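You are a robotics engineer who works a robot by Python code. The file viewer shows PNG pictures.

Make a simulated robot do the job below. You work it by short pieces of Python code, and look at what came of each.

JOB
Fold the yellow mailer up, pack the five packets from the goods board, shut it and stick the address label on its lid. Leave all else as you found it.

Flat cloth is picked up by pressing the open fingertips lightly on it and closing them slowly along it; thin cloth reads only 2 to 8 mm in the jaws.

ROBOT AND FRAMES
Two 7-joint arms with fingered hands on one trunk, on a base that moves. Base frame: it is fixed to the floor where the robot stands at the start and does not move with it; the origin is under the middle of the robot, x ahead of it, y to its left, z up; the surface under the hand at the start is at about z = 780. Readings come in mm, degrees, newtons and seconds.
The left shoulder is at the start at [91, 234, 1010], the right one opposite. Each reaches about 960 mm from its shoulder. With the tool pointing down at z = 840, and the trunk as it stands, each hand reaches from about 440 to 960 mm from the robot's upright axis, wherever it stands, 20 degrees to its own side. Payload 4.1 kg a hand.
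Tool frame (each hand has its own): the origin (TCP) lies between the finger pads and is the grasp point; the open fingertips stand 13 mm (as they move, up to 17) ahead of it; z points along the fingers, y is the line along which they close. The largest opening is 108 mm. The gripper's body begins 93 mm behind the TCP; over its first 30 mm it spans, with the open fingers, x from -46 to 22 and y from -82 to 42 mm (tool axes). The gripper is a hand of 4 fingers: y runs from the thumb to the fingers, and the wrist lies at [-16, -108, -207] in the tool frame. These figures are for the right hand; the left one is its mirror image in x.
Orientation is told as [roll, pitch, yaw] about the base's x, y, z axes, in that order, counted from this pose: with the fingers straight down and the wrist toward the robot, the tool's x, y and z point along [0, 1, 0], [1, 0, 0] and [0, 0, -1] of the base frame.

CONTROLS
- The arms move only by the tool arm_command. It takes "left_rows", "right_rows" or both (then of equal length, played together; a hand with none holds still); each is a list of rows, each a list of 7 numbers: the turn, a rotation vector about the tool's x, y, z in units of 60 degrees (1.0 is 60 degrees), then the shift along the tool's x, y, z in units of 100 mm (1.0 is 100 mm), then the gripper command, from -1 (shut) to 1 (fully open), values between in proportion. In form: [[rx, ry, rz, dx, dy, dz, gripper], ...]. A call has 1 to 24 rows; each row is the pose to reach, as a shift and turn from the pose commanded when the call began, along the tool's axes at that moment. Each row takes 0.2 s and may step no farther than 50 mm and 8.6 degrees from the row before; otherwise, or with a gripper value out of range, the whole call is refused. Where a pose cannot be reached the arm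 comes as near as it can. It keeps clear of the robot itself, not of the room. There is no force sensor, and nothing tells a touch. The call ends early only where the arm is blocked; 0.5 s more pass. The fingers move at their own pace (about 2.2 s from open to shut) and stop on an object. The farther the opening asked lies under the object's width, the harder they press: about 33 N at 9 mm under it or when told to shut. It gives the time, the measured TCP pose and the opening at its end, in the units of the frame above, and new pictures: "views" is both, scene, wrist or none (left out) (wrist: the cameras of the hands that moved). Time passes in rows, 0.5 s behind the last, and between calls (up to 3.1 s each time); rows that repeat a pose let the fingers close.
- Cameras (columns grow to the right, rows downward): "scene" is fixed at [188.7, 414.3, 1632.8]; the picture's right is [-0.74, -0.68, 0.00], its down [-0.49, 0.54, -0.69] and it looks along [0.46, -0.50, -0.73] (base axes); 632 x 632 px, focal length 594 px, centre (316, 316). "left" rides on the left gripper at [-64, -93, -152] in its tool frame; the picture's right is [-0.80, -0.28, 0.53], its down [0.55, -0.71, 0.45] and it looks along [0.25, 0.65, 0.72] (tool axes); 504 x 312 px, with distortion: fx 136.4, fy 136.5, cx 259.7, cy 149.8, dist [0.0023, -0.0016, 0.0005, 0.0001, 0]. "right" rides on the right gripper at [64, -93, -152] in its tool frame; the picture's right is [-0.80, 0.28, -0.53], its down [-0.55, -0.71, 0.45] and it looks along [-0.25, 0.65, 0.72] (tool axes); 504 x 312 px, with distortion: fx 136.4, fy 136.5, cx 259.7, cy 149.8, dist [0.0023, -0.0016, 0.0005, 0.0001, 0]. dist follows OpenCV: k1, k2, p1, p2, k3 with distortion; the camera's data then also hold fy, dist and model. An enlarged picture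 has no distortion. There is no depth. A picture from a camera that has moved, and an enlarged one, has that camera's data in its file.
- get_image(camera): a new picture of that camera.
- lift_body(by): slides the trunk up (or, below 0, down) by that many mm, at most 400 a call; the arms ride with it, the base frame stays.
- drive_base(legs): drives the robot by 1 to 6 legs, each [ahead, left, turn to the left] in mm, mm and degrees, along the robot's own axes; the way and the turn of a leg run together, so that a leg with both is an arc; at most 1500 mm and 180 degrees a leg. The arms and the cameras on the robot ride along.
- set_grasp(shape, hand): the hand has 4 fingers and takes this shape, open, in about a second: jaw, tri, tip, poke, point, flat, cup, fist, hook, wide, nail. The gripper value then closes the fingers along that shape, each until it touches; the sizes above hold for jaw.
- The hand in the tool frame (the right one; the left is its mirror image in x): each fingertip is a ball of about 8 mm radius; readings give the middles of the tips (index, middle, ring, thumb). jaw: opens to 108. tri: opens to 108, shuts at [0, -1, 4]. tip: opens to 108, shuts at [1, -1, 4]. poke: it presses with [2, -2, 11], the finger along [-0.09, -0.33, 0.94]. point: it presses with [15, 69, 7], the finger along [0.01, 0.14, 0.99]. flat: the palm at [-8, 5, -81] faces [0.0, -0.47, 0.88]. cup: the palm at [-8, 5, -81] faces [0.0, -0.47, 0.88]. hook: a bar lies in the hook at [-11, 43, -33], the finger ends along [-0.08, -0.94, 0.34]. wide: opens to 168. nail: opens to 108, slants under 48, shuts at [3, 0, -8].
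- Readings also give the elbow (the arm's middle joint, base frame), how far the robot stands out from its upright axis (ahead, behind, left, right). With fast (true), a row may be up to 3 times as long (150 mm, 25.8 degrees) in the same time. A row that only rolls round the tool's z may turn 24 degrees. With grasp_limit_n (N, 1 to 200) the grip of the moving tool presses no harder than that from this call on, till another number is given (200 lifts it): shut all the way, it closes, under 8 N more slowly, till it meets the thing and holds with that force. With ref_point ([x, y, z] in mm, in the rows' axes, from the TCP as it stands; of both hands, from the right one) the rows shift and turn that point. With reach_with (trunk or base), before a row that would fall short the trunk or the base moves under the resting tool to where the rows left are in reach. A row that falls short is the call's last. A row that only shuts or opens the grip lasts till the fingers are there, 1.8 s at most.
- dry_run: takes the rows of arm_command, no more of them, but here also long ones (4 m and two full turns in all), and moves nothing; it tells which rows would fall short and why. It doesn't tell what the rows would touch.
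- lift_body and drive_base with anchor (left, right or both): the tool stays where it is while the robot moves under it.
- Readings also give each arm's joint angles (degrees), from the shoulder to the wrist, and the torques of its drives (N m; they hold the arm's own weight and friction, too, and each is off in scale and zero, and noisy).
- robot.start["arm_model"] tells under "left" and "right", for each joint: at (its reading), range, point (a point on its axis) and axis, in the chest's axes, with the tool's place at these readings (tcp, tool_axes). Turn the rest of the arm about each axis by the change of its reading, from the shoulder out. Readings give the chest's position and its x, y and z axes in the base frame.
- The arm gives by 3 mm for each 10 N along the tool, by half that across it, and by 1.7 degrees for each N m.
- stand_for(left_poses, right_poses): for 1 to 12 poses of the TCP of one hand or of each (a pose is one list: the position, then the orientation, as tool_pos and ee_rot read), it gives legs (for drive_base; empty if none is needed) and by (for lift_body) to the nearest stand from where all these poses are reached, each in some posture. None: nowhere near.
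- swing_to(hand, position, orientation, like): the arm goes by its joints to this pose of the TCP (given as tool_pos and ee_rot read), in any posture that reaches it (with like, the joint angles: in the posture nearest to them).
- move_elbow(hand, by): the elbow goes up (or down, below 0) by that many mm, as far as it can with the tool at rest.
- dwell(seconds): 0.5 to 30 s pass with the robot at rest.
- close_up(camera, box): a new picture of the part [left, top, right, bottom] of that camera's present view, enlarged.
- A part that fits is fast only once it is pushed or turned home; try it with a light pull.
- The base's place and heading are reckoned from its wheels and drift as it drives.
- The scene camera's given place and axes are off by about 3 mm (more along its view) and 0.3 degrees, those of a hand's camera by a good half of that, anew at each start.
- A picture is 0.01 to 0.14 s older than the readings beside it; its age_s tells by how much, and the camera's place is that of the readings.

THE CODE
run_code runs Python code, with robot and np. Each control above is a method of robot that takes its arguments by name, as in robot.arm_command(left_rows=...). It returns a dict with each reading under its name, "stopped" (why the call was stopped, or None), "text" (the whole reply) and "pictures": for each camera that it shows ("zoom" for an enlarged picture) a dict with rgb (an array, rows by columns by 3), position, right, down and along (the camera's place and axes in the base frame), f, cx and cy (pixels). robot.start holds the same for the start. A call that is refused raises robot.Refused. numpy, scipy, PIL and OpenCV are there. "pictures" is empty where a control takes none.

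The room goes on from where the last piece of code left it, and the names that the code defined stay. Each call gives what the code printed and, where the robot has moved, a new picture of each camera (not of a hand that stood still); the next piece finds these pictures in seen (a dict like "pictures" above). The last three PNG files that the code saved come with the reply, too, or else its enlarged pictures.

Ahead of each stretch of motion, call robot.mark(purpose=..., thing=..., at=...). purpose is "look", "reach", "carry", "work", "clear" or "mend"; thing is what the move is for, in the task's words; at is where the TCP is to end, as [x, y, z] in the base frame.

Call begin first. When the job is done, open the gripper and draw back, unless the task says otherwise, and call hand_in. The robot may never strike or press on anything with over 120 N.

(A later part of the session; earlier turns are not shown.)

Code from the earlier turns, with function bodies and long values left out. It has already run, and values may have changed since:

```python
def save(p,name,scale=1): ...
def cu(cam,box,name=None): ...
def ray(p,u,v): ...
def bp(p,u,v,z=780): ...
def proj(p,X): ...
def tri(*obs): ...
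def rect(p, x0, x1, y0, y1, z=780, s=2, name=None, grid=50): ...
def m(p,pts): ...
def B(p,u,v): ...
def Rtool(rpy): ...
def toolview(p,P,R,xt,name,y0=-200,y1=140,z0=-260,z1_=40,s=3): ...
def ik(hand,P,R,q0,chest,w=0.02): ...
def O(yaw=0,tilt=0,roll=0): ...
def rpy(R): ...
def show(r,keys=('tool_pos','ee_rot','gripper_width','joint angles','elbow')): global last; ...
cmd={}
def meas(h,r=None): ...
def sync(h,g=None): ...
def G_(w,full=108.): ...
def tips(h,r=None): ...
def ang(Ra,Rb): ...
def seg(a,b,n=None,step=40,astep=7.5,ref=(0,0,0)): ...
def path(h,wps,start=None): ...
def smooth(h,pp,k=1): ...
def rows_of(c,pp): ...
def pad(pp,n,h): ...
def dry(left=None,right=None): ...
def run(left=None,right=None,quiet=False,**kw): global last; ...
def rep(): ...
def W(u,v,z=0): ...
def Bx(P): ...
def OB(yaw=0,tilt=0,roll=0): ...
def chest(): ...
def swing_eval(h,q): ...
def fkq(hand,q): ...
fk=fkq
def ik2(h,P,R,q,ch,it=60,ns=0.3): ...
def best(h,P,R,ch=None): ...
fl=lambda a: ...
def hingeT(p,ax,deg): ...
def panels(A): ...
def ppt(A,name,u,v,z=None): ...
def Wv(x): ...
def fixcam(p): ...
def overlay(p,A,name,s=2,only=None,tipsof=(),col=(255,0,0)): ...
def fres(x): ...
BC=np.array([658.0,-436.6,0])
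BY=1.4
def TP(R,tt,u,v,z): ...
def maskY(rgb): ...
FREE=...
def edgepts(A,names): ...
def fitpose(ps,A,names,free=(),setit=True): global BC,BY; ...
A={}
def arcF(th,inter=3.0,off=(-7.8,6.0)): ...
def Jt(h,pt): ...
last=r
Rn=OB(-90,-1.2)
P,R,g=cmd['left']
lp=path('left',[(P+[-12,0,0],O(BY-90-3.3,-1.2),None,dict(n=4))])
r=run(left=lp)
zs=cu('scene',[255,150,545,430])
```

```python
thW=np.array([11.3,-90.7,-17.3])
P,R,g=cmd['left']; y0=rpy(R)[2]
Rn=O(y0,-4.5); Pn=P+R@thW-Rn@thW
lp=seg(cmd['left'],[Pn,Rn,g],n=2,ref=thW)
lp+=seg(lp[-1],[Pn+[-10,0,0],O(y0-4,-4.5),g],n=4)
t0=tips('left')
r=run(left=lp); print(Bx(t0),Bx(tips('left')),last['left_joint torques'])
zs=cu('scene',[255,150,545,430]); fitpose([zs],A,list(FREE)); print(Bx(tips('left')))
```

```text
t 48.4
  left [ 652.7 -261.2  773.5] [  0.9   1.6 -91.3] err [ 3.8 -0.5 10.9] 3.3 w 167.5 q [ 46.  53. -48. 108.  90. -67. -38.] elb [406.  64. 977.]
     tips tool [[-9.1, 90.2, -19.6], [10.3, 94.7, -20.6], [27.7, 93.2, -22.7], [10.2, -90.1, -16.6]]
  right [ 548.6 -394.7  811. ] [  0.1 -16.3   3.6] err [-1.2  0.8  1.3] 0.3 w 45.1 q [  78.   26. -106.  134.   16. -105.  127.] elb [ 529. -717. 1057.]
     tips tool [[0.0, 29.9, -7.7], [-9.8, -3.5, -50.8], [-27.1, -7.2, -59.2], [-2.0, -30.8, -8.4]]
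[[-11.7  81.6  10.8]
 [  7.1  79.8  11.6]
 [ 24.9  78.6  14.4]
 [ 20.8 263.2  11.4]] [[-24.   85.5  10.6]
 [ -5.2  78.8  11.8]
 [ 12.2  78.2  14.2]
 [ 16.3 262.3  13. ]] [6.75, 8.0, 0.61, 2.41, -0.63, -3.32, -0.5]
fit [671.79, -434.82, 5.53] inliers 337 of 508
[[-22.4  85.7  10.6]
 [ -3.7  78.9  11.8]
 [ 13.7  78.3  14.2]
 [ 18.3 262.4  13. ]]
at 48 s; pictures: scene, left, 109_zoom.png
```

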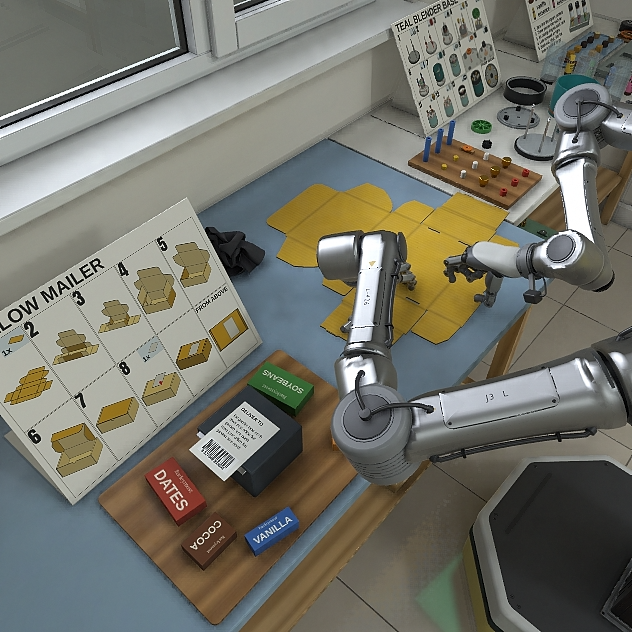

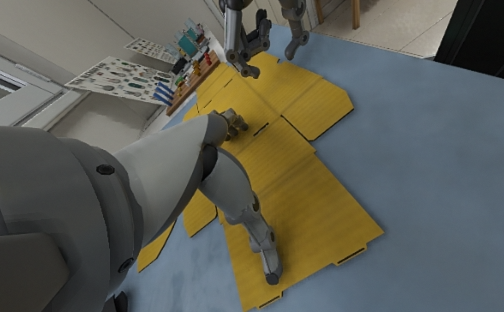

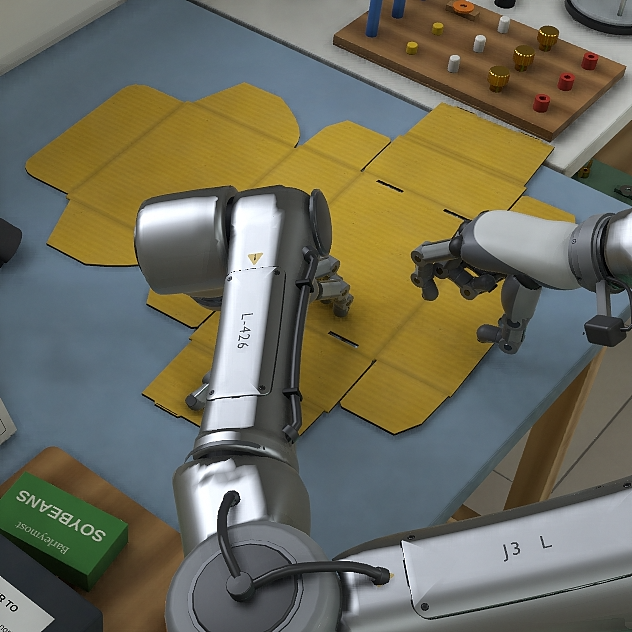

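```python
sync('right'); tt=np.array([-2.0,-30.5,-8.6]); R=OB(0,8); vF=80
robot.mark(purpose='work',thing='lift the front wall',at=fl(TP(R,tt,-146,vF,16)))
pp=path('right',[(TP(R,tt,-168,vF,17),R,None,dict(n=3,ref=tt)),(TP(R,tt,-164,vF,8.5),R,None,dict(n=2)),(TP(R,tt,-146,vF,8.5),R,None,dict(n=5))])
for th in (2,4,6.5):
    u,z=arcF(th,12.3,(-6.3,8.3)); pp.append([TP(R,tt,u,vF,z+0.2*th),R,cmd['right'][2]])
r=run(right=pp)
print(Bx(tips('right')),Bx(tips('left')),last['right_joint torques'],last['left_joint torques'])
c1=cu('left',[300,60,400,140],'a.png')
c2=cu('scene',[395,260,500,365]); overlay(c2,A,'b.png',1.5,tipsof=['right'])
c3=cu('right',[170,130,280,220],'c.png')
```

```text
t 51.5
  left [ 654.1 -262.7  774. ] [  1.1   1.1 -91.3] err [ 5.2 -2.  11.4] 3.8 w 166.4 q [ 46.  53. -47. 108.  90. -67. -38.] elb [407.  65. 976.]
     tips tool [[-8.2, 92.1, -18.8], [9.0, 89.7, -17.8], [27.7, 93.2, -22.7], [9.7, -90.9, -15.8]]
  right [ 546.2 -364.5  792. ] [-0.1 -7.6  5.6] err [-4.  -0.3 -1.8] 0.4 w 48.7 q [  79.   24. -102.  129.   25.  -97.  123.] elb [ 534. -703. 1057.]
     tips tool [[0.0, 29.9, -7.7], [-9.8, -3.5, -50.8], [-27.1, -7.2, -59.2], [-2.0, -34.9, -7.9]]
[[ -89.6   82.2   23.8]
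 [-128.4   72.4   62.1]
 [-133.2   55.1   70. ]
 [-153.9   80.1   15.4]] [[-20.5  82.3  11.1]
 [ -3.1  82.6  10.4]
 [ 14.9  76.8  15.6]
 [ 19.1 261.8  11.9]] [23.28, 9.71, 9.93, -1.26, -2.99, -1.81, 0.18] [5.92, 9.69, -0.66, 1.72, -0.84, -4.18, -0.64]
at 52 s; pictures: scene, right, a.png, b.png, c.png
```

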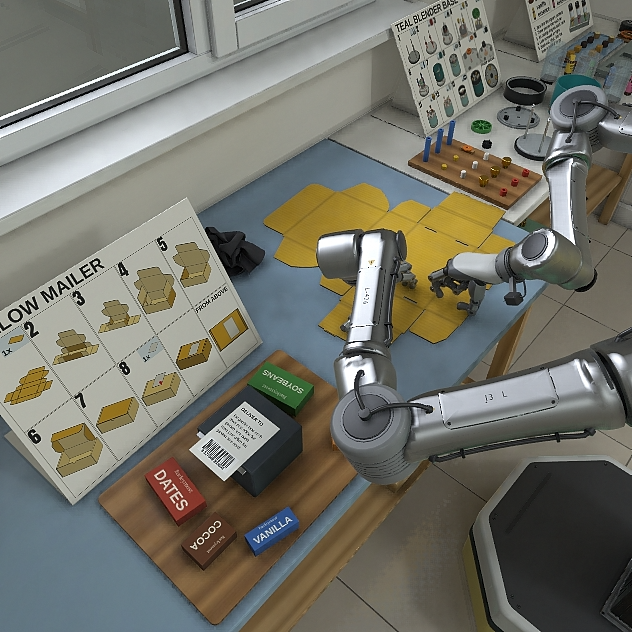

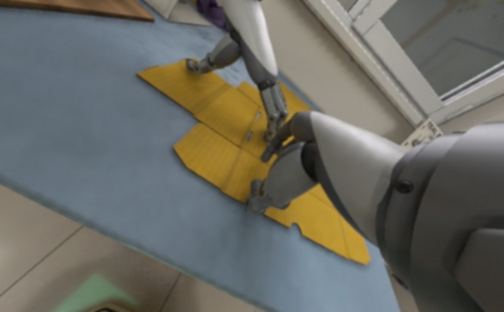

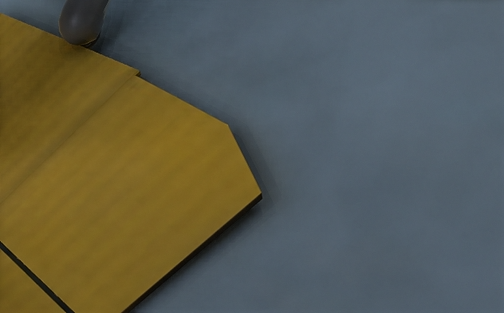

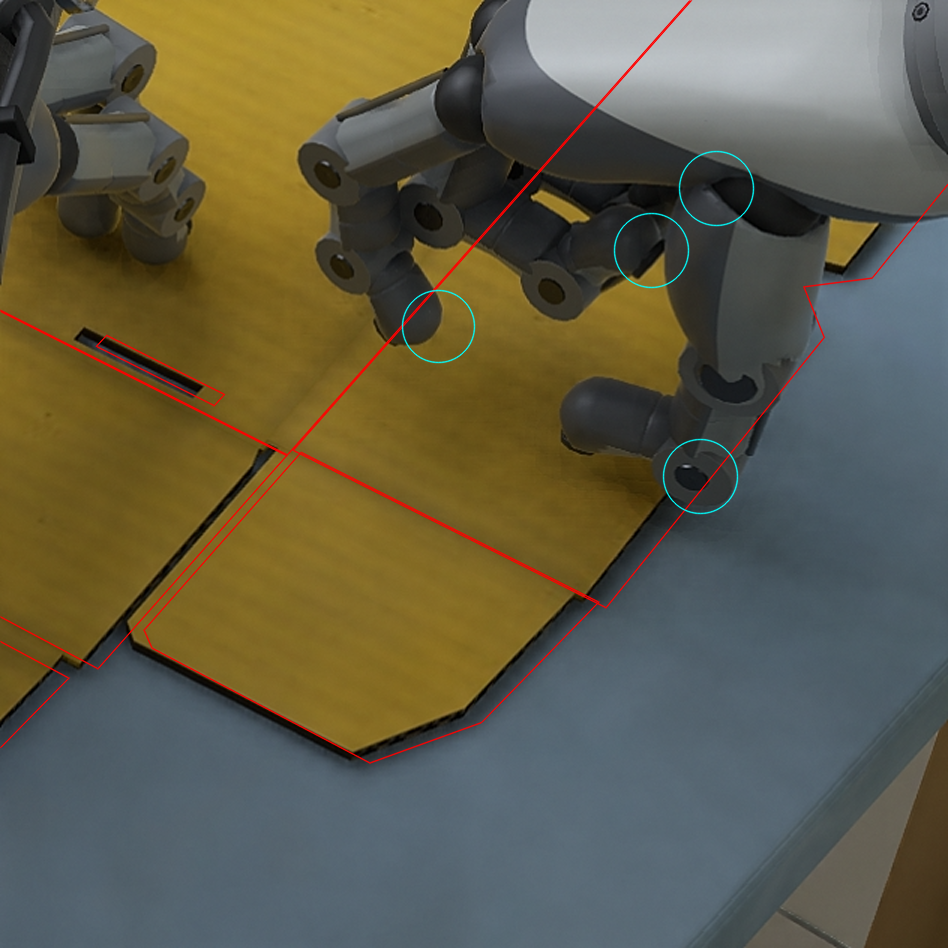

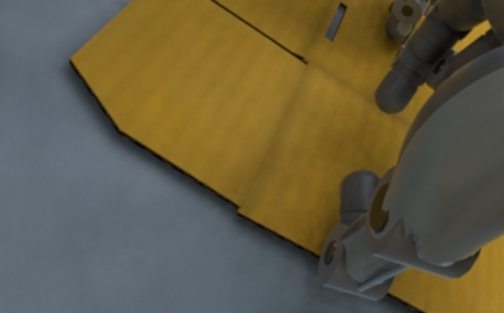

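```python
r=robot.dwell(seconds=0.5); last=r; rep()
print(Bx(tips('right')),last['right_joint torques'],last['left_joint torques'])
zs=cu('scene',[255,150,545,430]); fitpose([zs],A,list(FREE),free=('F',))
c2=cu('scene',[395,260,500,365]); overlay(c2,A,'b.png',1.5,tipsof=['right'])
c1=cu('left',[300,50,400,130],'a.png')
p,r_,pts,ax=fk('right',[79,24,-102,129,25,-97,123]); J=np.cross(ax,np.array([512,-370,795])-chest()-pts)/1000
print(np.linalg.lstsq(J,np.array([23.28, 9.71, 9.93, -1.26, -2.99, -1.81, 0.18])-np.array(last['right_joint torques']),rcond=None)[0])
```

```text
t 52.4
  left [ 652.  -261.   774.4] [  1.1   0.9 -91.5] err [ 3.1 -0.3 11.8] 3.9 w 166.1 q [ 46.  53. -47. 108.  90. -67. -38.] elb [407.  66. 979.]
     tips tool [[-8.2, 92.1, -18.8], [9.0, 89.7, -17.8], [27.7, 93.2, -22.7], [9.7, -90.9, -15.8]]
  right [ 550.9 -365.5  792.9] [-0.3 -8.   5.6] err [ 0.7 -1.3 -0.9] 0.3 w 43.9 q [  79.   25. -102.  129.   25.  -97.  123.] elb [ 532. -704. 1056.]
     tips tool [[0.0, 29.9, -7.7], [-9.8, -3.5, -50.8], [-27.1, -7.2, -59.2], [-0.2, -30.3, -8.4]]
[[ -85.1   80.7   24.9]
 [-124.2   71.1   63. ]
 [-129.    53.8   70.9]
 [-144.8   80.5   17.2]] [19.66, 5.4, 8.6, 3.82, -1.53, -0.39, 0.15] [6.87, 8.46, -1.17, 2.25, -0.77, -3.6, -0.51]
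fit [676.98, -432.32, 6.1, 0.66] inliers 340 of 508
[12.8  0.8  0.6]
at 52 s; pictures: scene, right, b.png, a.png
```

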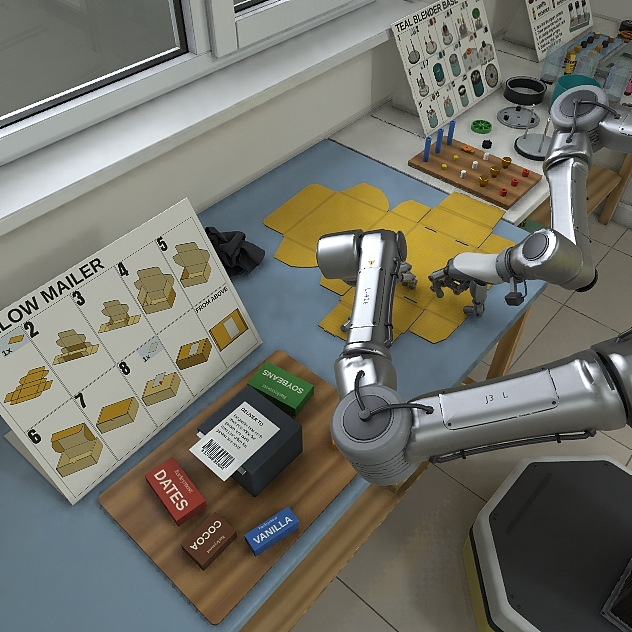

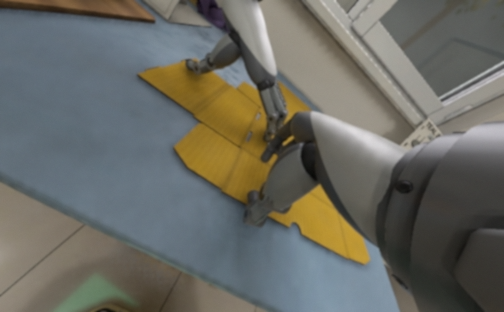

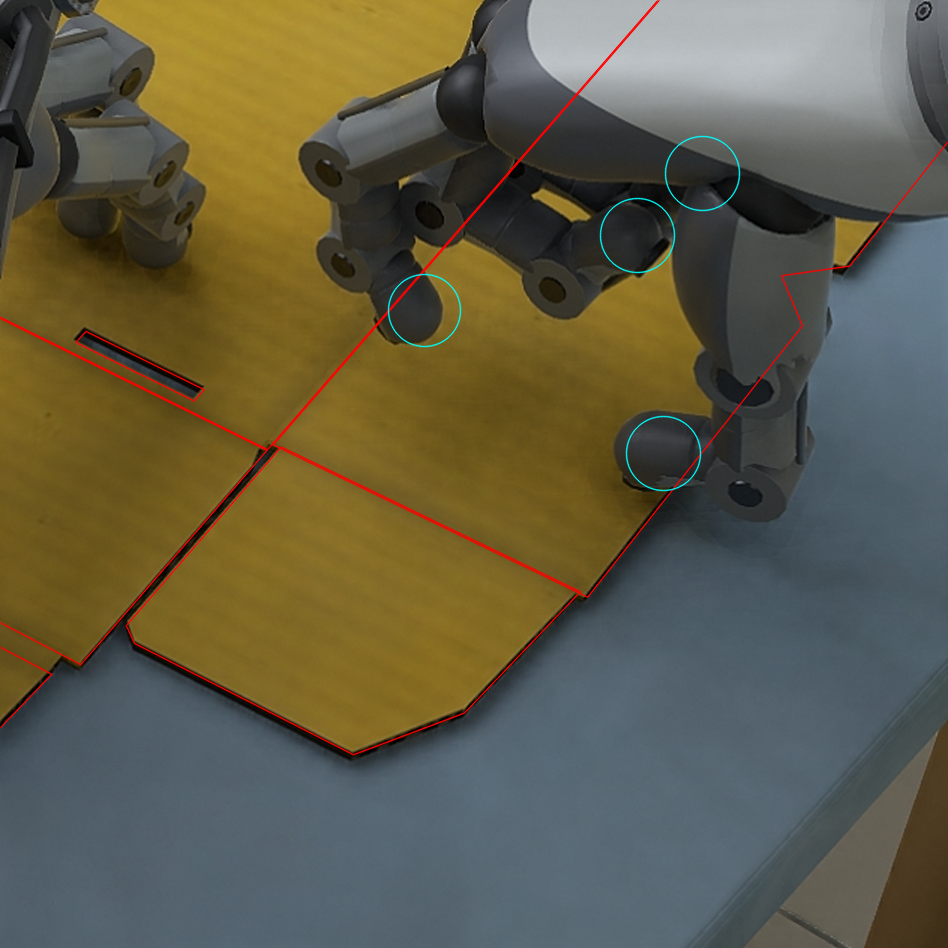

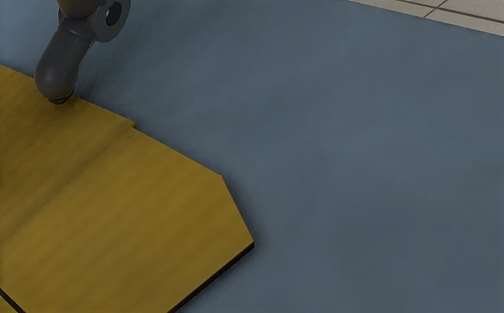

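```python
A['F']=0
sync('right')
ixN=np.array([0,29.9,-7.7])
RL=OB(-90,6); RR=OB(5,-12)
PL=TP(RL,thW,86,238,8); PR=TP(RR,ixN,90,-228,9.5)
robot.mark(purpose='reach',thing='far edges of the side flaps',at=fl(PR))
P,R,g=cmd['left']
lp=path('left',[(P+[0,0,22],O(rpy(R)[2],0),None,dict(n=2)),(PL+[0,0,14],RL,None,dict(n=8)),(PL+[0,0,3],RL,None,dict(n=2))])
rp=path('right',[(cmd['right'][0]+[15,-15,25],None,None,dict(n=1)),(PR+[0,0,25],RR,None,dict(n=9)),(PR+[0,0,3],RR,None,dict(n=2))])
rp=smooth('right',rp)
dry(left=lp,right=rp)
r=run(left=lp,right=rp)
print(Bx(tips('right')),Bx(tips('left')),last['left_joint torques'])
zs=cu('scene',[255,150,545,430]); overlay(zs,A,'a.png',1.5,tipsof=['left','right'])
```

```text
every row is in reach
left fingertips at the last pose, as now bent (base frame): [[737.0, -368.0, 813.0], [754.0, -364.0, 811.0], [773.0, -365.0, 817.0], [736.0, -186.0, 791.0]]
right fingertips at the last pose, as now bent (base frame): [[791.0, -649.0, 792.0], [769.0, -663.0, 841.0], [770.0, -681.0, 850.0], [733.0, -661.0, 806.0]]
t 56.1
  left [ 735.9 -278.1  783.7] [  0.1  -5.9 -83.7] err [0.1 1.1 0.6] 0.3 w 166.3 q [ 51.  46. -45.  92.  95. -65. -42.] elb [437.  26. 976.]
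     tips tool [[-8.2, 92.1, -18.8], [10.3, 91.9, -18.6], [27.7, 93.2, -22.7], [9.7, -90.9, -15.8]]
  right [ 760.6 -655.   791.7] [ 0.2 11.7 11.1] err [0.2 0.4 0.7] 0.4 w 43.9 q [  84.   58. -103.  102.   65.  -45.   64.] elb [ 463. -890. 1160.]
     tips tool [[0.1, 29.2, -6.6], [-9.8, -3.5, -50.8], [-27.1, -7.2, -59.2], [-0.2, -30.3, -8.4]]
[[  89.3 -227.6   12.4]
 [  67.2 -239.6   62.3]
 [  66.8 -257.1   71.2]
 [  31.7 -233.    26.3]] [[ 67.1  57.4  32.1]
 [ 85.5  57.6  31.9]
 [102.9  56.8  36.1]
 [ 84.3 239.2  10.3]] [23.01, 8.9, 11.37, 4.3, -0.6, 0.62, -0.09]
at 56 s; pictures: scene, right, left, a.png
```

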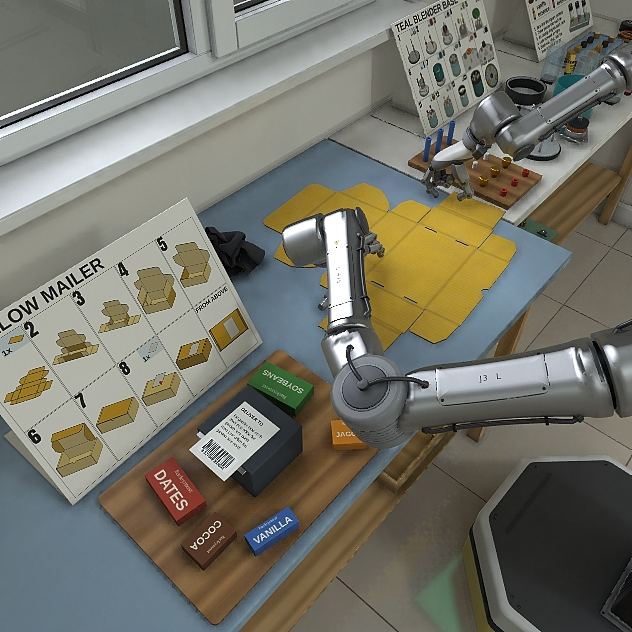

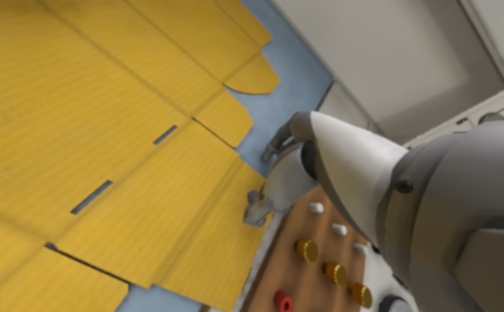

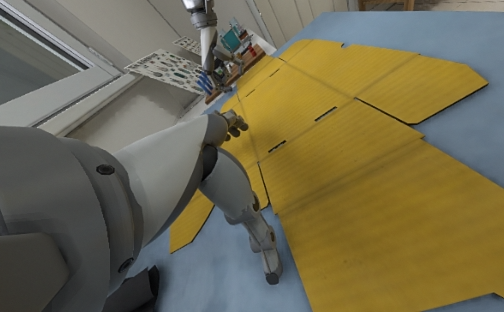

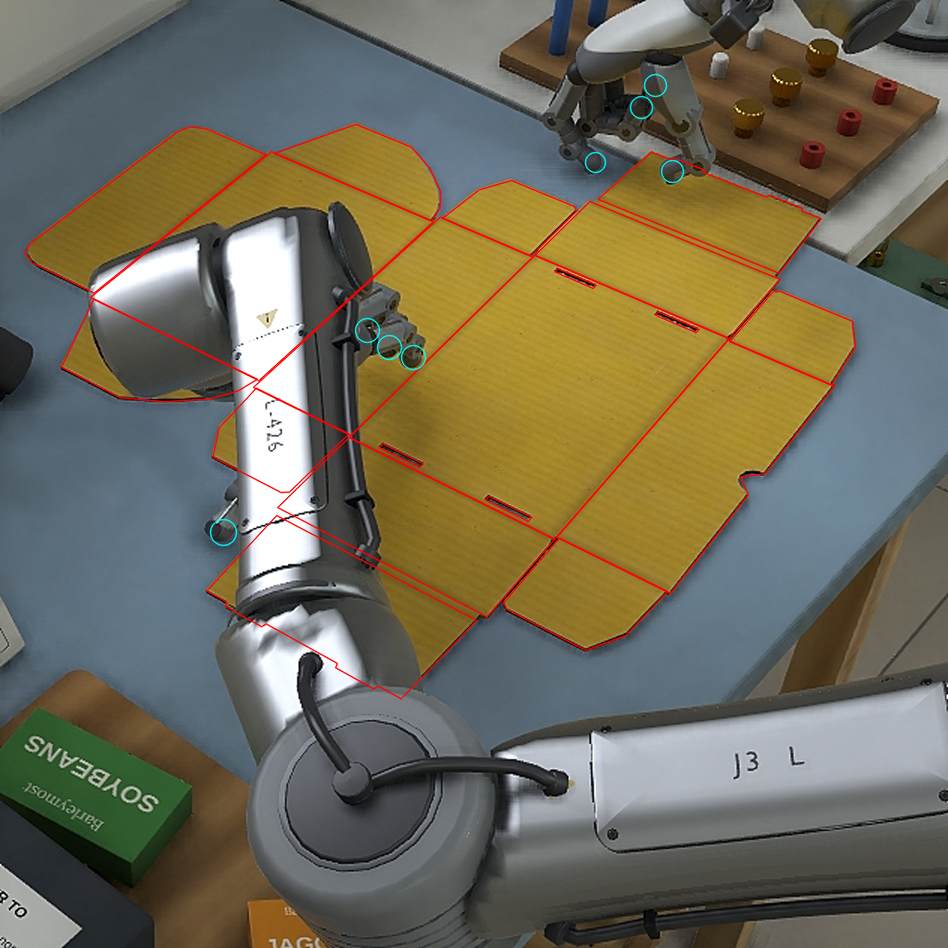

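```python
robot.mark(purpose='mend',thing='pull the mailer to the table edge',at=fl(PR+[-200,0,0]))
Pl=cmd['left'][0]+[0,0,-3.5]; Pr_=cmd['right'][0]+[0,0,-3.8]
lp=path('left',[(Pl,None,None,dict(n=1)),(Pl+[-16,0,0],None,None,dict(n=6))])
rp=path('right',[(Pr_,None,None,dict(n=1)),(Pr_+[-57,-3,0],None,None,dict(n=6))])
r=run(left=lp,right=rp)
print(Bx(tips('right')),Bx(tips('left')),last['left_joint torques'])
zs=cu('scene',[255,150,565,460]); BC=BC+[-26,0,0]; BY=1.5; fitpose([zs],A,list(FREE)); overlay(zs,A,'a.png',1.5,tipsof=['left','right'])
```

```text
t 57.9
  left [ 718.3 -277.5  780.2] [  0.1  -5.8 -83.8] err [-1.5  1.7  0.6] 0.3 w 166.7 q [ 49.  48. -45.  96.  94. -64. -41.] elb [429.  38. 973.]
     tips tool [[-8.2, 92.1, -18.8], [10.3, 91.9, -18.6], [27.7, 93.2, -22.7], [9.6, -89.9, -17.7]]
  right [ 703.6 -657.4  787.8] [ 0.3 11.7 11.1] err [0.2 1.  0.6] 0.4 w 44.5 q [  82.   64. -102.  114.   56.  -48.   72.] elb [ 435. -922. 1156.]
     tips tool [[0.9, 30.2, -8.1], [-9.8, -3.5, -50.8], [-27.1, -7.2, -59.2], [-0.2, -30.3, -8.4]]
[[  33.6 -223.1    9.8]
 [  10.3 -236.1   58.4]
 [   9.9 -253.5   67.3]
 [ -25.3 -229.3   22.4]] [[ 49.5  59.8  28.4]
 [ 68.   60.   28.2]
 [ 85.4  59.2  32.5]
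 [ 66.9 240.8   8.9]] [21.94, 8.92, 10.63, 3.92, -0.32, 0.47, -0.19]
fit [654.1, -427.58, 1.89] inliers 354 of 508
at 58 s; pictures: scene, right, left, a.png
```

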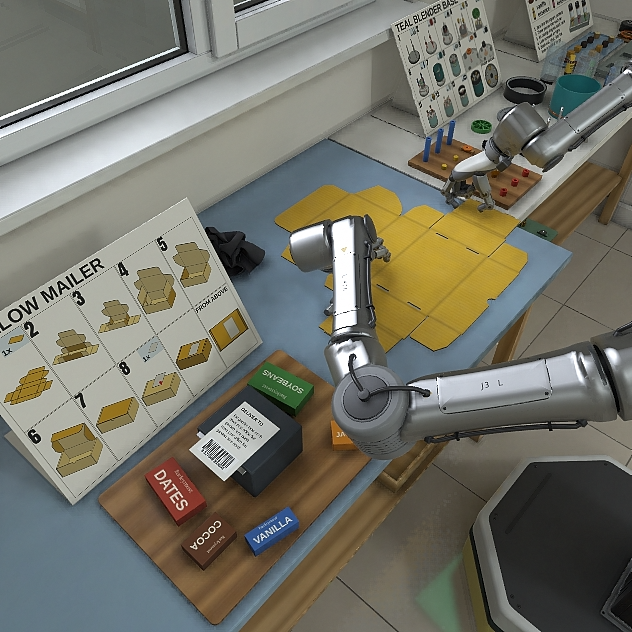

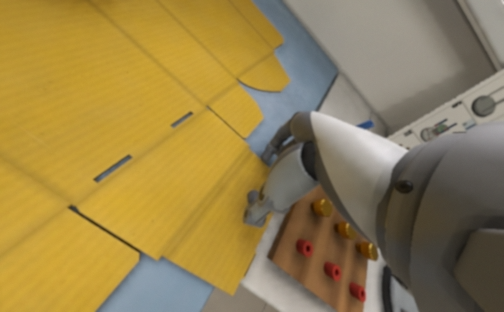

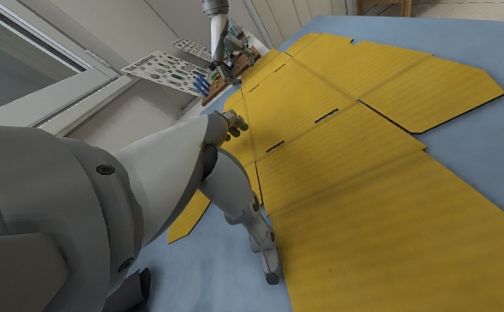

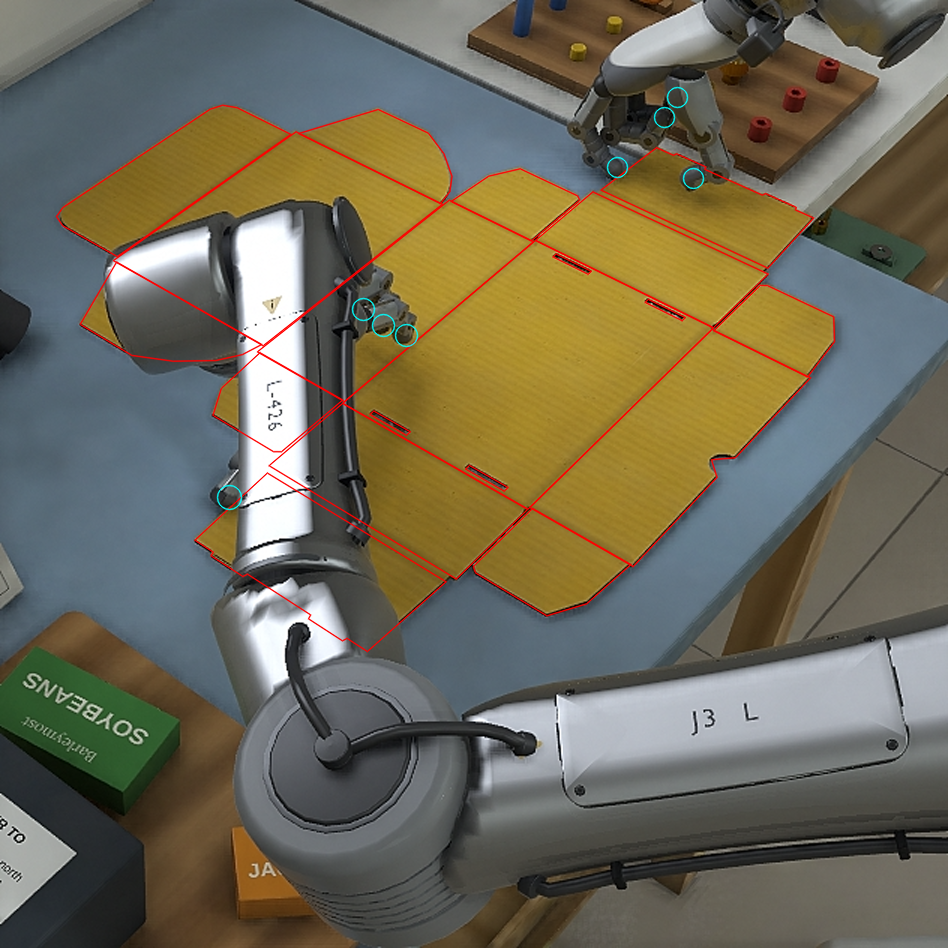

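```python
xy0=np.array(last['robot x, y, heading'])
r=robot.drive_base(legs=[[-155,0,0]]); last=r; print(r['stopped'],xy0,r['robot x, y, heading'])
d=np.array(r['robot x, y, heading'])-xy0
for h in cmd: cmd[h][0]=cmd[h][0]+[d[0],d[1],0]
rep()
zs=cu('scene',[295,180,605,490]); BC=BC+[-155,0,0]; fitpose([zs],A,list(FREE),free=('F',)); overlay(zs,A,'a.png',1.5,tipsof=['left','right'])
print(Bx(tips('right')),Bx(tips('left')))
pl=cu('left',[250,20,504,312]); overlay(pl,A,'b.png',2.5)
pr=cu('right',[30,30,290,312]); overlay(pr,A,'c.png',2.5)
```

```text
None [  68.7 -428.5   -0.4] [-89.9, -423.9, -0.5]
t 59.9
  left [ 563.8 -277.5  780.5] [  0.1  -5.7 -83.9] err [ 2.6 -2.9  0.9] 0.3 w 166.7 q [ 49.  48. -45.  96.  94. -64. -41.] elb [274.  40. 974.]
     tips tool [[-8.2, 92.1, -18.8], [10.3, 91.9, -18.6], [27.7, 93.2, -22.7], [9.6, -89.9, -17.7]]
  right [ 547.6 -657.2  785.9] [ 0.2 11.8 10.9] err [ 2.8 -3.4 -1.3] 0.4 w 45.5 q [  82.   64. -102.  114.   56.  -48.   72.] elb [ 279. -924. 1158.]
     tips tool [[-0.2, 30.3, -8.1], [-9.8, -3.5, -50.8], [-27.1, -7.2, -59.2], [-2.5, -30.8, -9.7]]
fit [495.25, -428.07, 1.32, 1.29] inliers 345 of 508
[[  78.  -225.3    7.8]
 [  55.6 -239.    56.5]
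 [  56.6 -256.4   65.4]
 [  19.7 -237.5   21.9]] [[ 71.3  58.8  28.5]
 [ 89.7  60.5  28.4]
 [107.1  61.1  32.6]
 [ 73.9 240.6   9.4]]
at 60 s; pictures: scene, right, left, a.png, b.png, c.png
```

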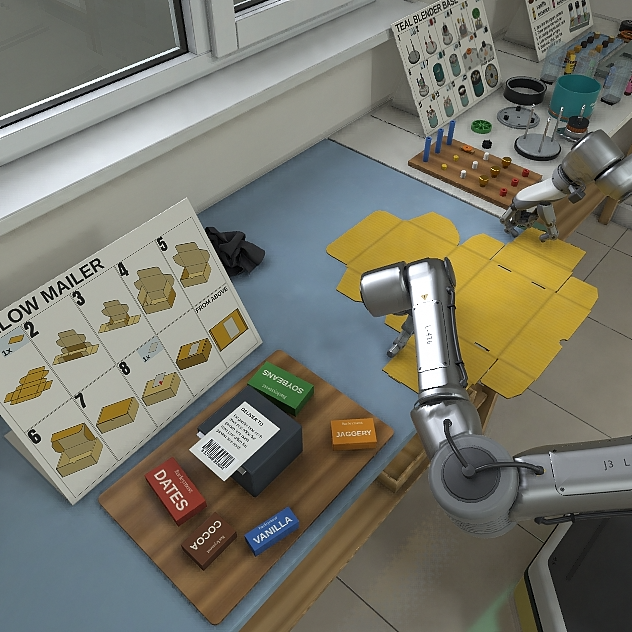

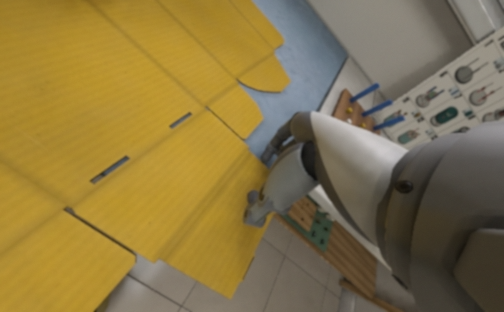

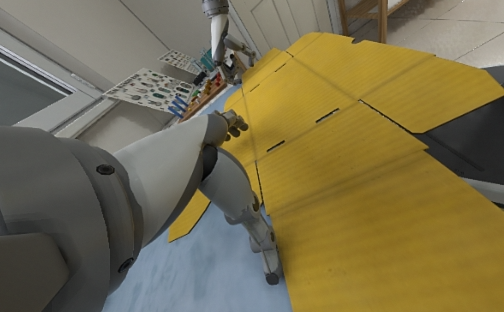

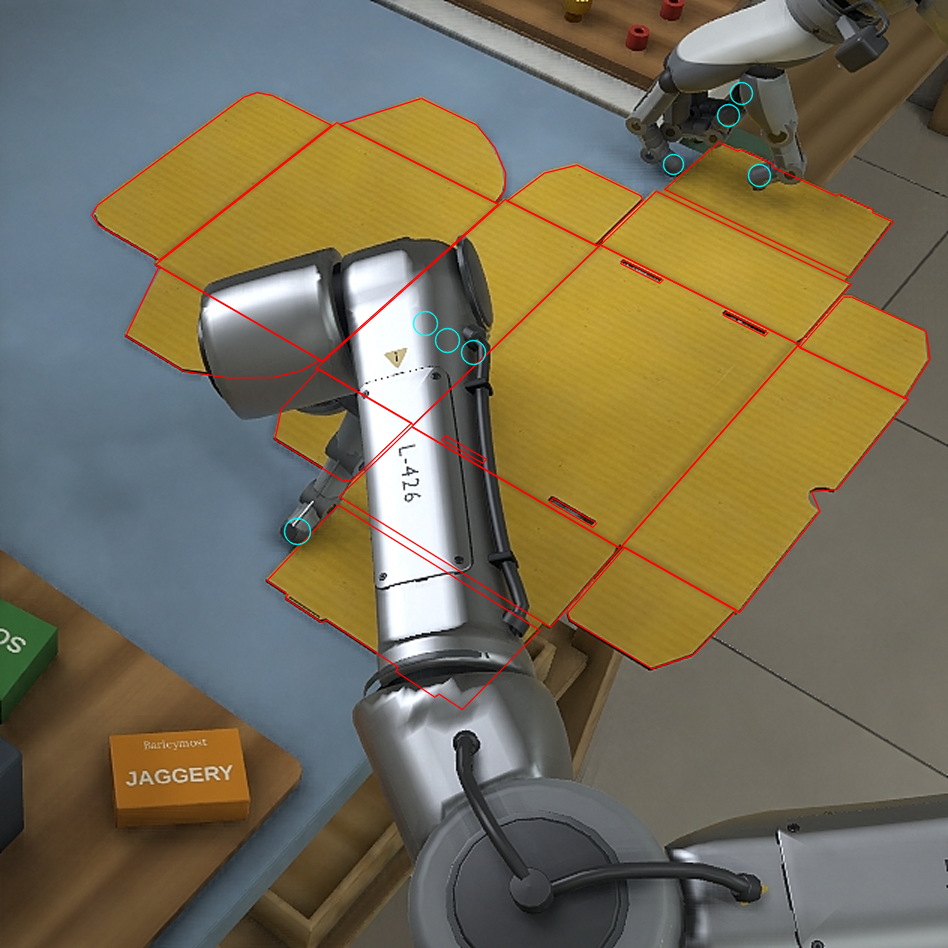

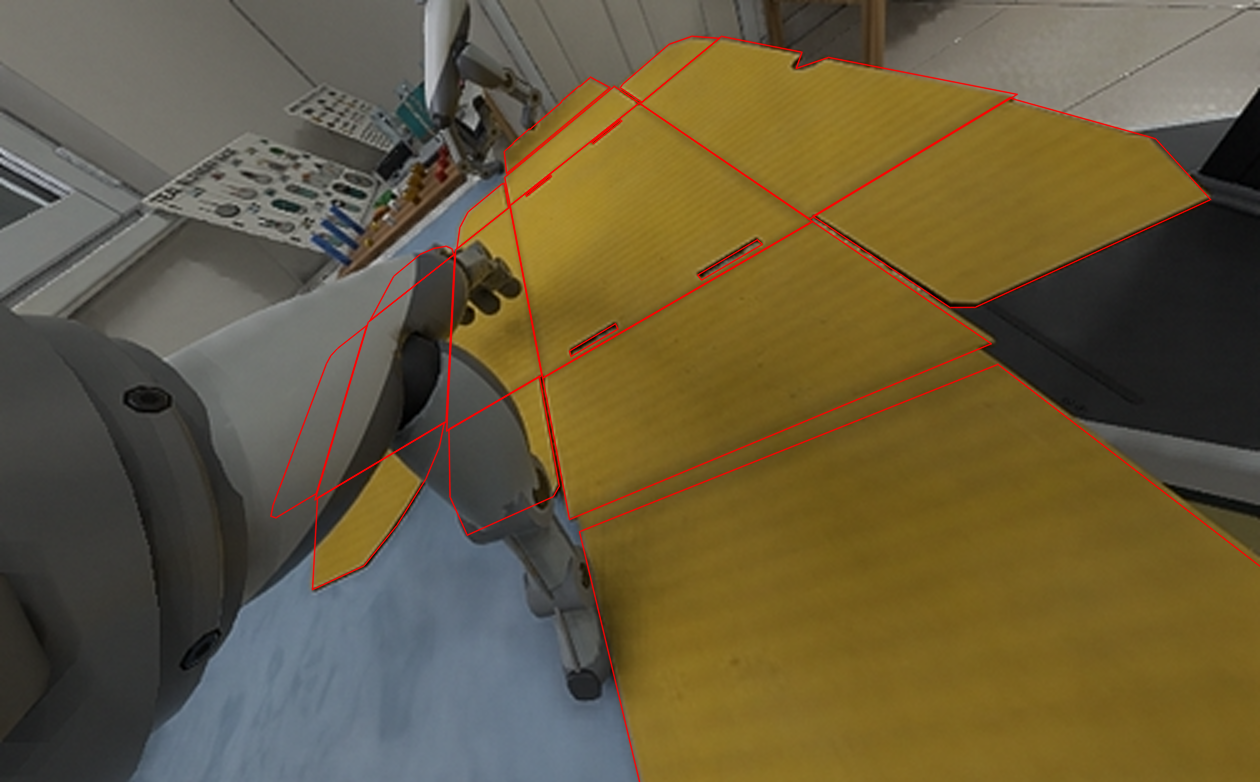

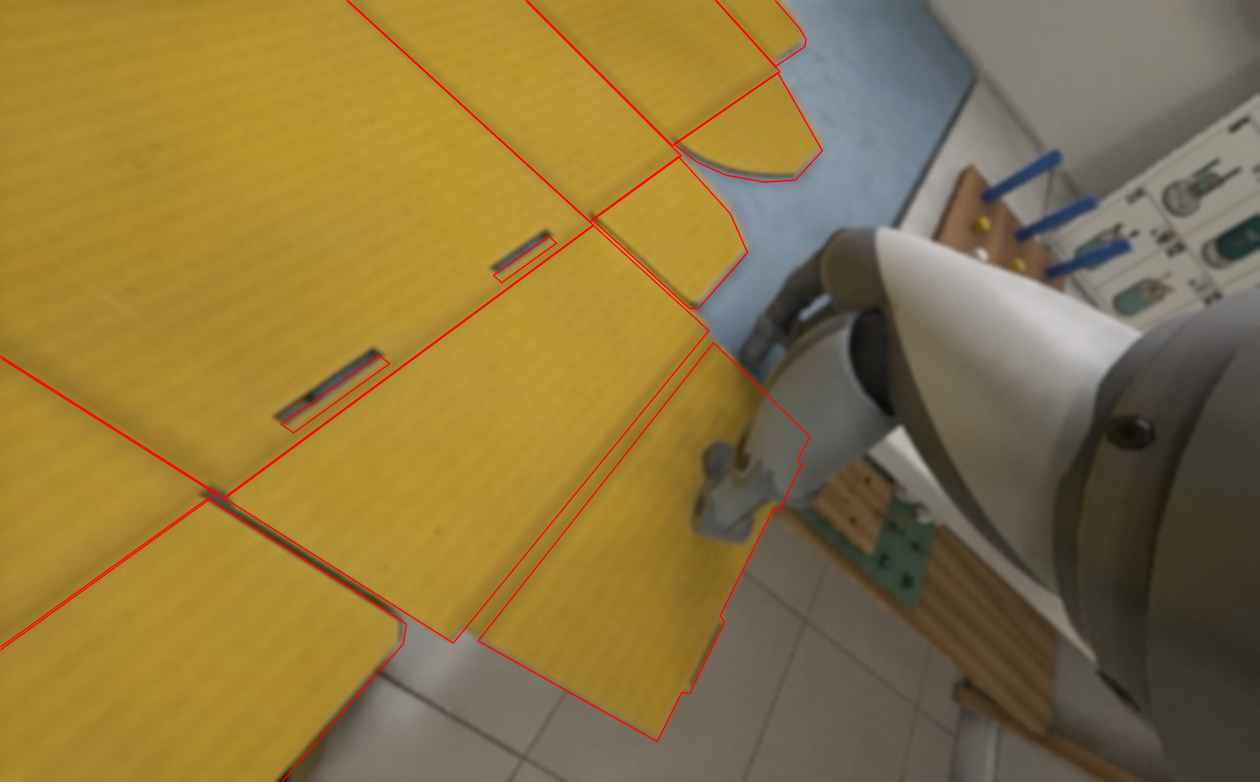

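```python
A['F']=0
sync('left'); sync('right')
thN=np.array([-6.7,-61.1,2.3]); ixO=np.array([0.4,61.2,3.3])
RR=OB(0,16); PR=TP(RR,thN,-98,-8,22)
RL=OB(-55,0); PL=W(165,275,35)
robot.mark(purpose='reach',thing='overhang and lid of the mailer',at=fl(PR))
rp=smooth('right',path('right',[(cmd['right'][0]+[3,10,28],None,0.2,dict(n=1)),(PR+[10,-20,20],RR,1.0,dict(n=7)),(PR,RR,1.0,dict(n=2))]))
lp=smooth('left',path('left',[(cmd['left'][0]+[8,5,25],None,None,dict(n=1)),(PL,RL,None,dict(n=7))]))
dry(left=lp,right=rp)
for th in (0,45,90,118):
    t=np.radians(th); Q=W(75+165*np.cos(t)+11*np.sin(t),175,165*np.sin(t)-11*np.cos(t)+(40 if th==0 else 0))
    P=Q-RL@np.array([-12,75,-42]); q,e,mg,pts=best('left',P,RL); print(th,Bx(P),q.round(0),round(e),round(mg),pts[3].round(0))
```

```text
every row is in reach
left fingertips at the last pose, as now bent (base frame): [[702.0, -229.0, 834.0], [717.0, -218.0, 834.0], [732.0, -208.0, 838.0], [609.0, -71.0, 832.0]]
right fingertips at the last pose, as now bent (base frame): [[481.0, -429.0, 838.0], [437.0, -440.0, 870.0], [431.0, -457.0, 877.0], [423.0, -433.0, 822.0]]
0 [206.8 243.3 -13. ] [ 63.  48. -63.  70.  94. -50. -27.] 0 65 [ 322.   17. 1033.]
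45 [166.3 243.3  66.9] [ 62.  56. -56.  87.  89. -56. -15.] 0 57 [ 293.   62. 1057.]
90 [ 52.8 243.3 123. ] [ 53.  68. -46. 115.  84. -61.   2.] 0 29 [ 225.  126. 1068.]
118 [-25.9 243.3 108.9] [ 42.  74. -40. 130.  78. -59.   9.] 0 14 [ 173.  155. 1059.]
at 60 s; pictures: scene
```

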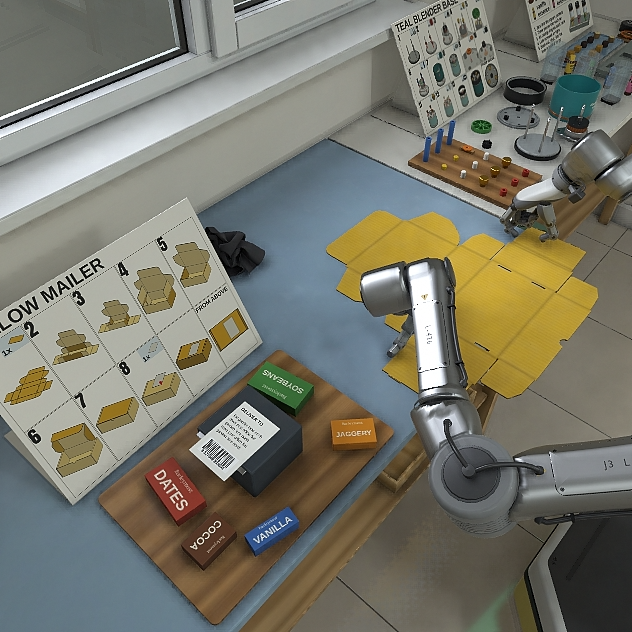

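```python
PL=W(170,280,32)
lp=smooth('left',path('left',[(cmd['left'][0]+[8,5,25],None,None,dict(n=1)),(PL,RL,None,dict(n=7))]))
r=run(left=lp,right=rp,quiet=True)
r=robot.set_grasp(shape='flat',hand='left'); last=r; rep()
print(Bx(tips('right')),Bx(tips('left')))
zs=cu('scene',[265,180,605,520]); overlay(zs,A,'a.png',1.5,tipsof=['left','right'])
```

```text
t 63.9
  left [ 660.1 -142.8  811.6] [ -0.2  -0.1 -54. ] err [ 1.3  1.4 -0.2] 0.4 w 103.4 q [ 53.  52. -44.  82.  85. -62. -24.] elb [ 279.   59. 1006.]
     tips tool [[-13.1, 103.9, -26.3], [10.6, 114.7, -20.7], [34.3, 103.1, -23.6], [-12.7, 46.7, -22.9]]
  right [ 456.5 -429.2  822.5] [  0.  -15.9   1.4] err [1.1 1.1 1.6] 0.1 w 102.7 q [  77.   35. -101.  131.   16.  -97.  119.] elb [ 364. -775. 1068.]
     tips tool [[0.0, 59.7, 3.6], [-9.8, -3.5, -50.8], [-27.1, -7.2, -59.2], [-6.4, -61.0, 2.9]]
[[ 19.6  -0.2  55.6]
 [-56.  -10.1  90.6]
 [-61.9 -27.4  97.7]
 [-96.6  -6.7  23.2]] [[219.8 188.6  58.3]
 [245.4 193.2  52.7]
 [258.3 216.2  55.5]
 [187.5 235.9  54.8]]
at 64 s; pictures: scene, right, left, a.png
```

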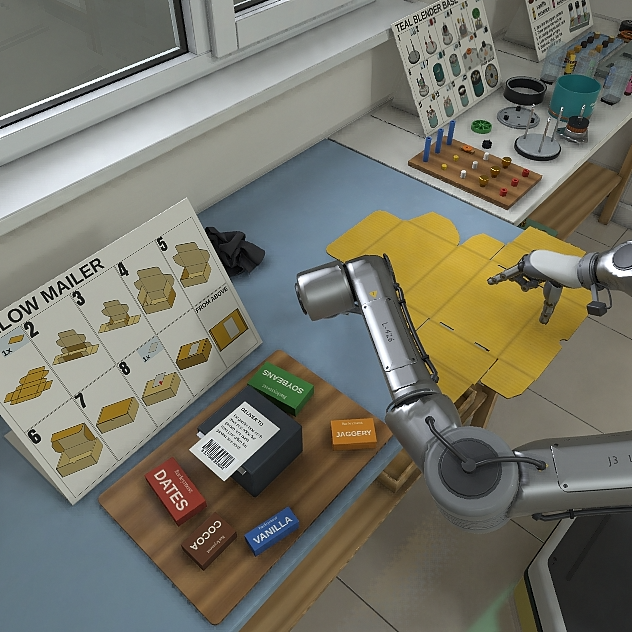

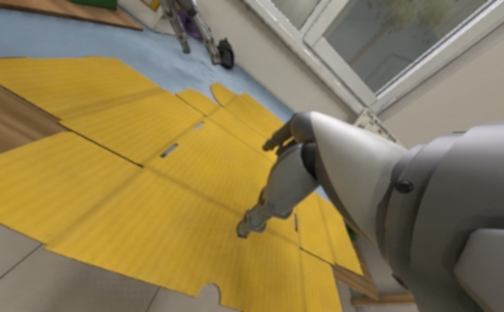

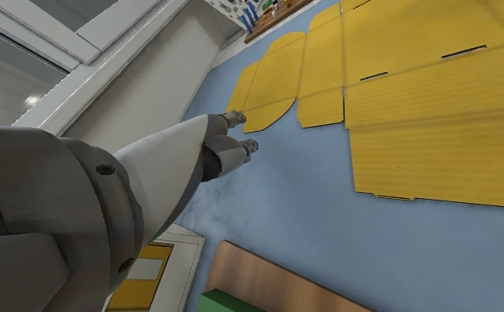

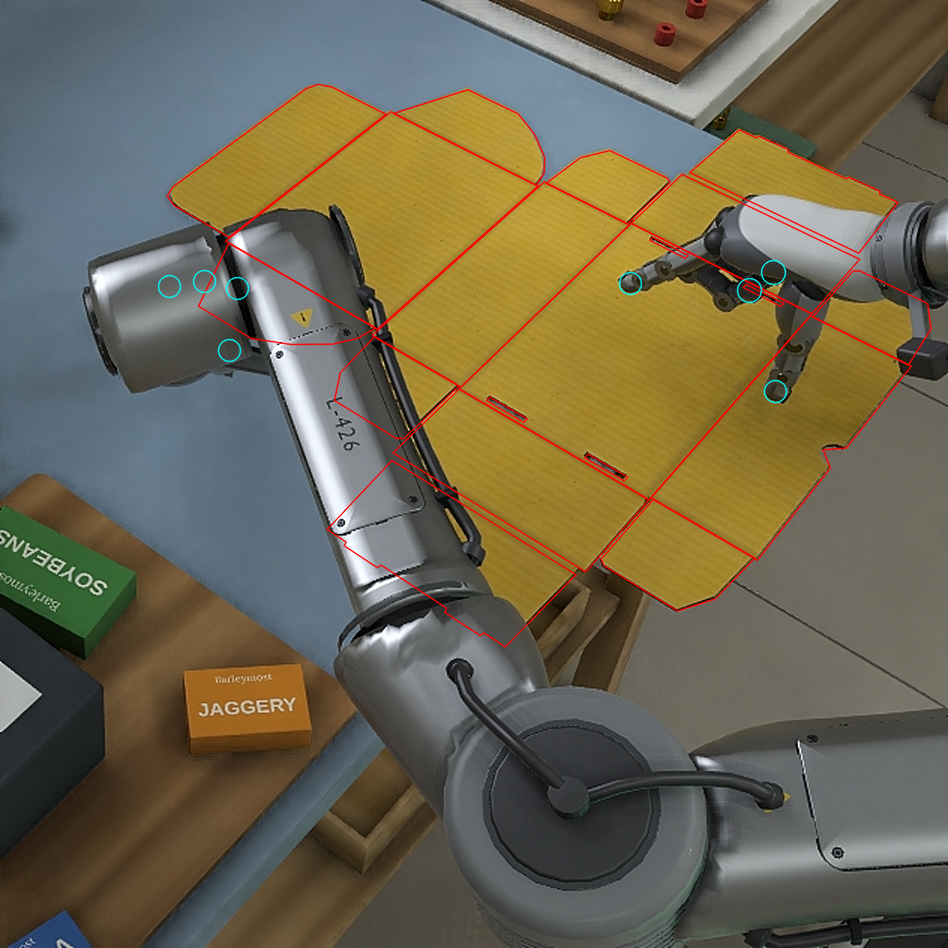

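```python
sync('left',1.0); sync('right')
Qt=np.array([-11.6,75,-47.5]); RL=OB(-55,0)
robot.mark(purpose='work',thing='rock the mailer so that its lid rises',at=fl(TP(RR,thN,-97,-6,-1)))
rp=path('right',[(TP(RR,thN,-97,-6,12),RR,None,dict(n=2)),(TP(RR,thN,-97,-6,-1.5),RR,None,dict(n=4))])
lp=path('left',[(TP(RL,Qt,212,214,39),RL,None,dict(n=4))])
r=run(left=lp,right=rp)
print(Bx(tips('right')),Bx(tips('left')))
pl=cu('left',[190,10,400,200],'b.png'); pr=cu('right',[120,10,330,160],'c.png')
```

```text
t 66.4
  left [ 666.5 -142.8  771.5] [  0.2   0.  -53.5] err [-0.7 -0.8  0.2] 0.3 w 0.0 q [ 51.  50. -44.  78.  84. -59. -26.] elb [276.  45. 990.]
     tips tool [[-12.8, 104.1, -26.1], [11.4, 114.8, -20.5], [34.2, 105.5, -26.1], [-13.5, 53.3, -30.3]]
  right [ 454.7 -429.2  797.3] [ -0.1 -15.7   1.5] err [-1.6 -0.9 -0.1] 0.4 w 100.1 q [  75.   34. -103.  128.   13.  -95.  120.] elb [ 364. -770. 1050.]
     tips tool [[0.0, 59.7, 3.6], [-9.8, -3.5, -50.8], [-27.1, -7.2, -59.2], [-7.1, -61.3, 0.7]]
[[ 17.9  -0.   30.2]
 [-57.7 -10.   65.5]
 [-63.4 -27.3  72.6]
 [-99.4  -7.5   0.3]] [[227.2 188.8  17.8]
 [253.2 194.   12.2]
 [266.4 214.7  17.9]
 [197.3 229.9  22. ]]
at 67 s; pictures: scene, right, left, b.png, c.png
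```

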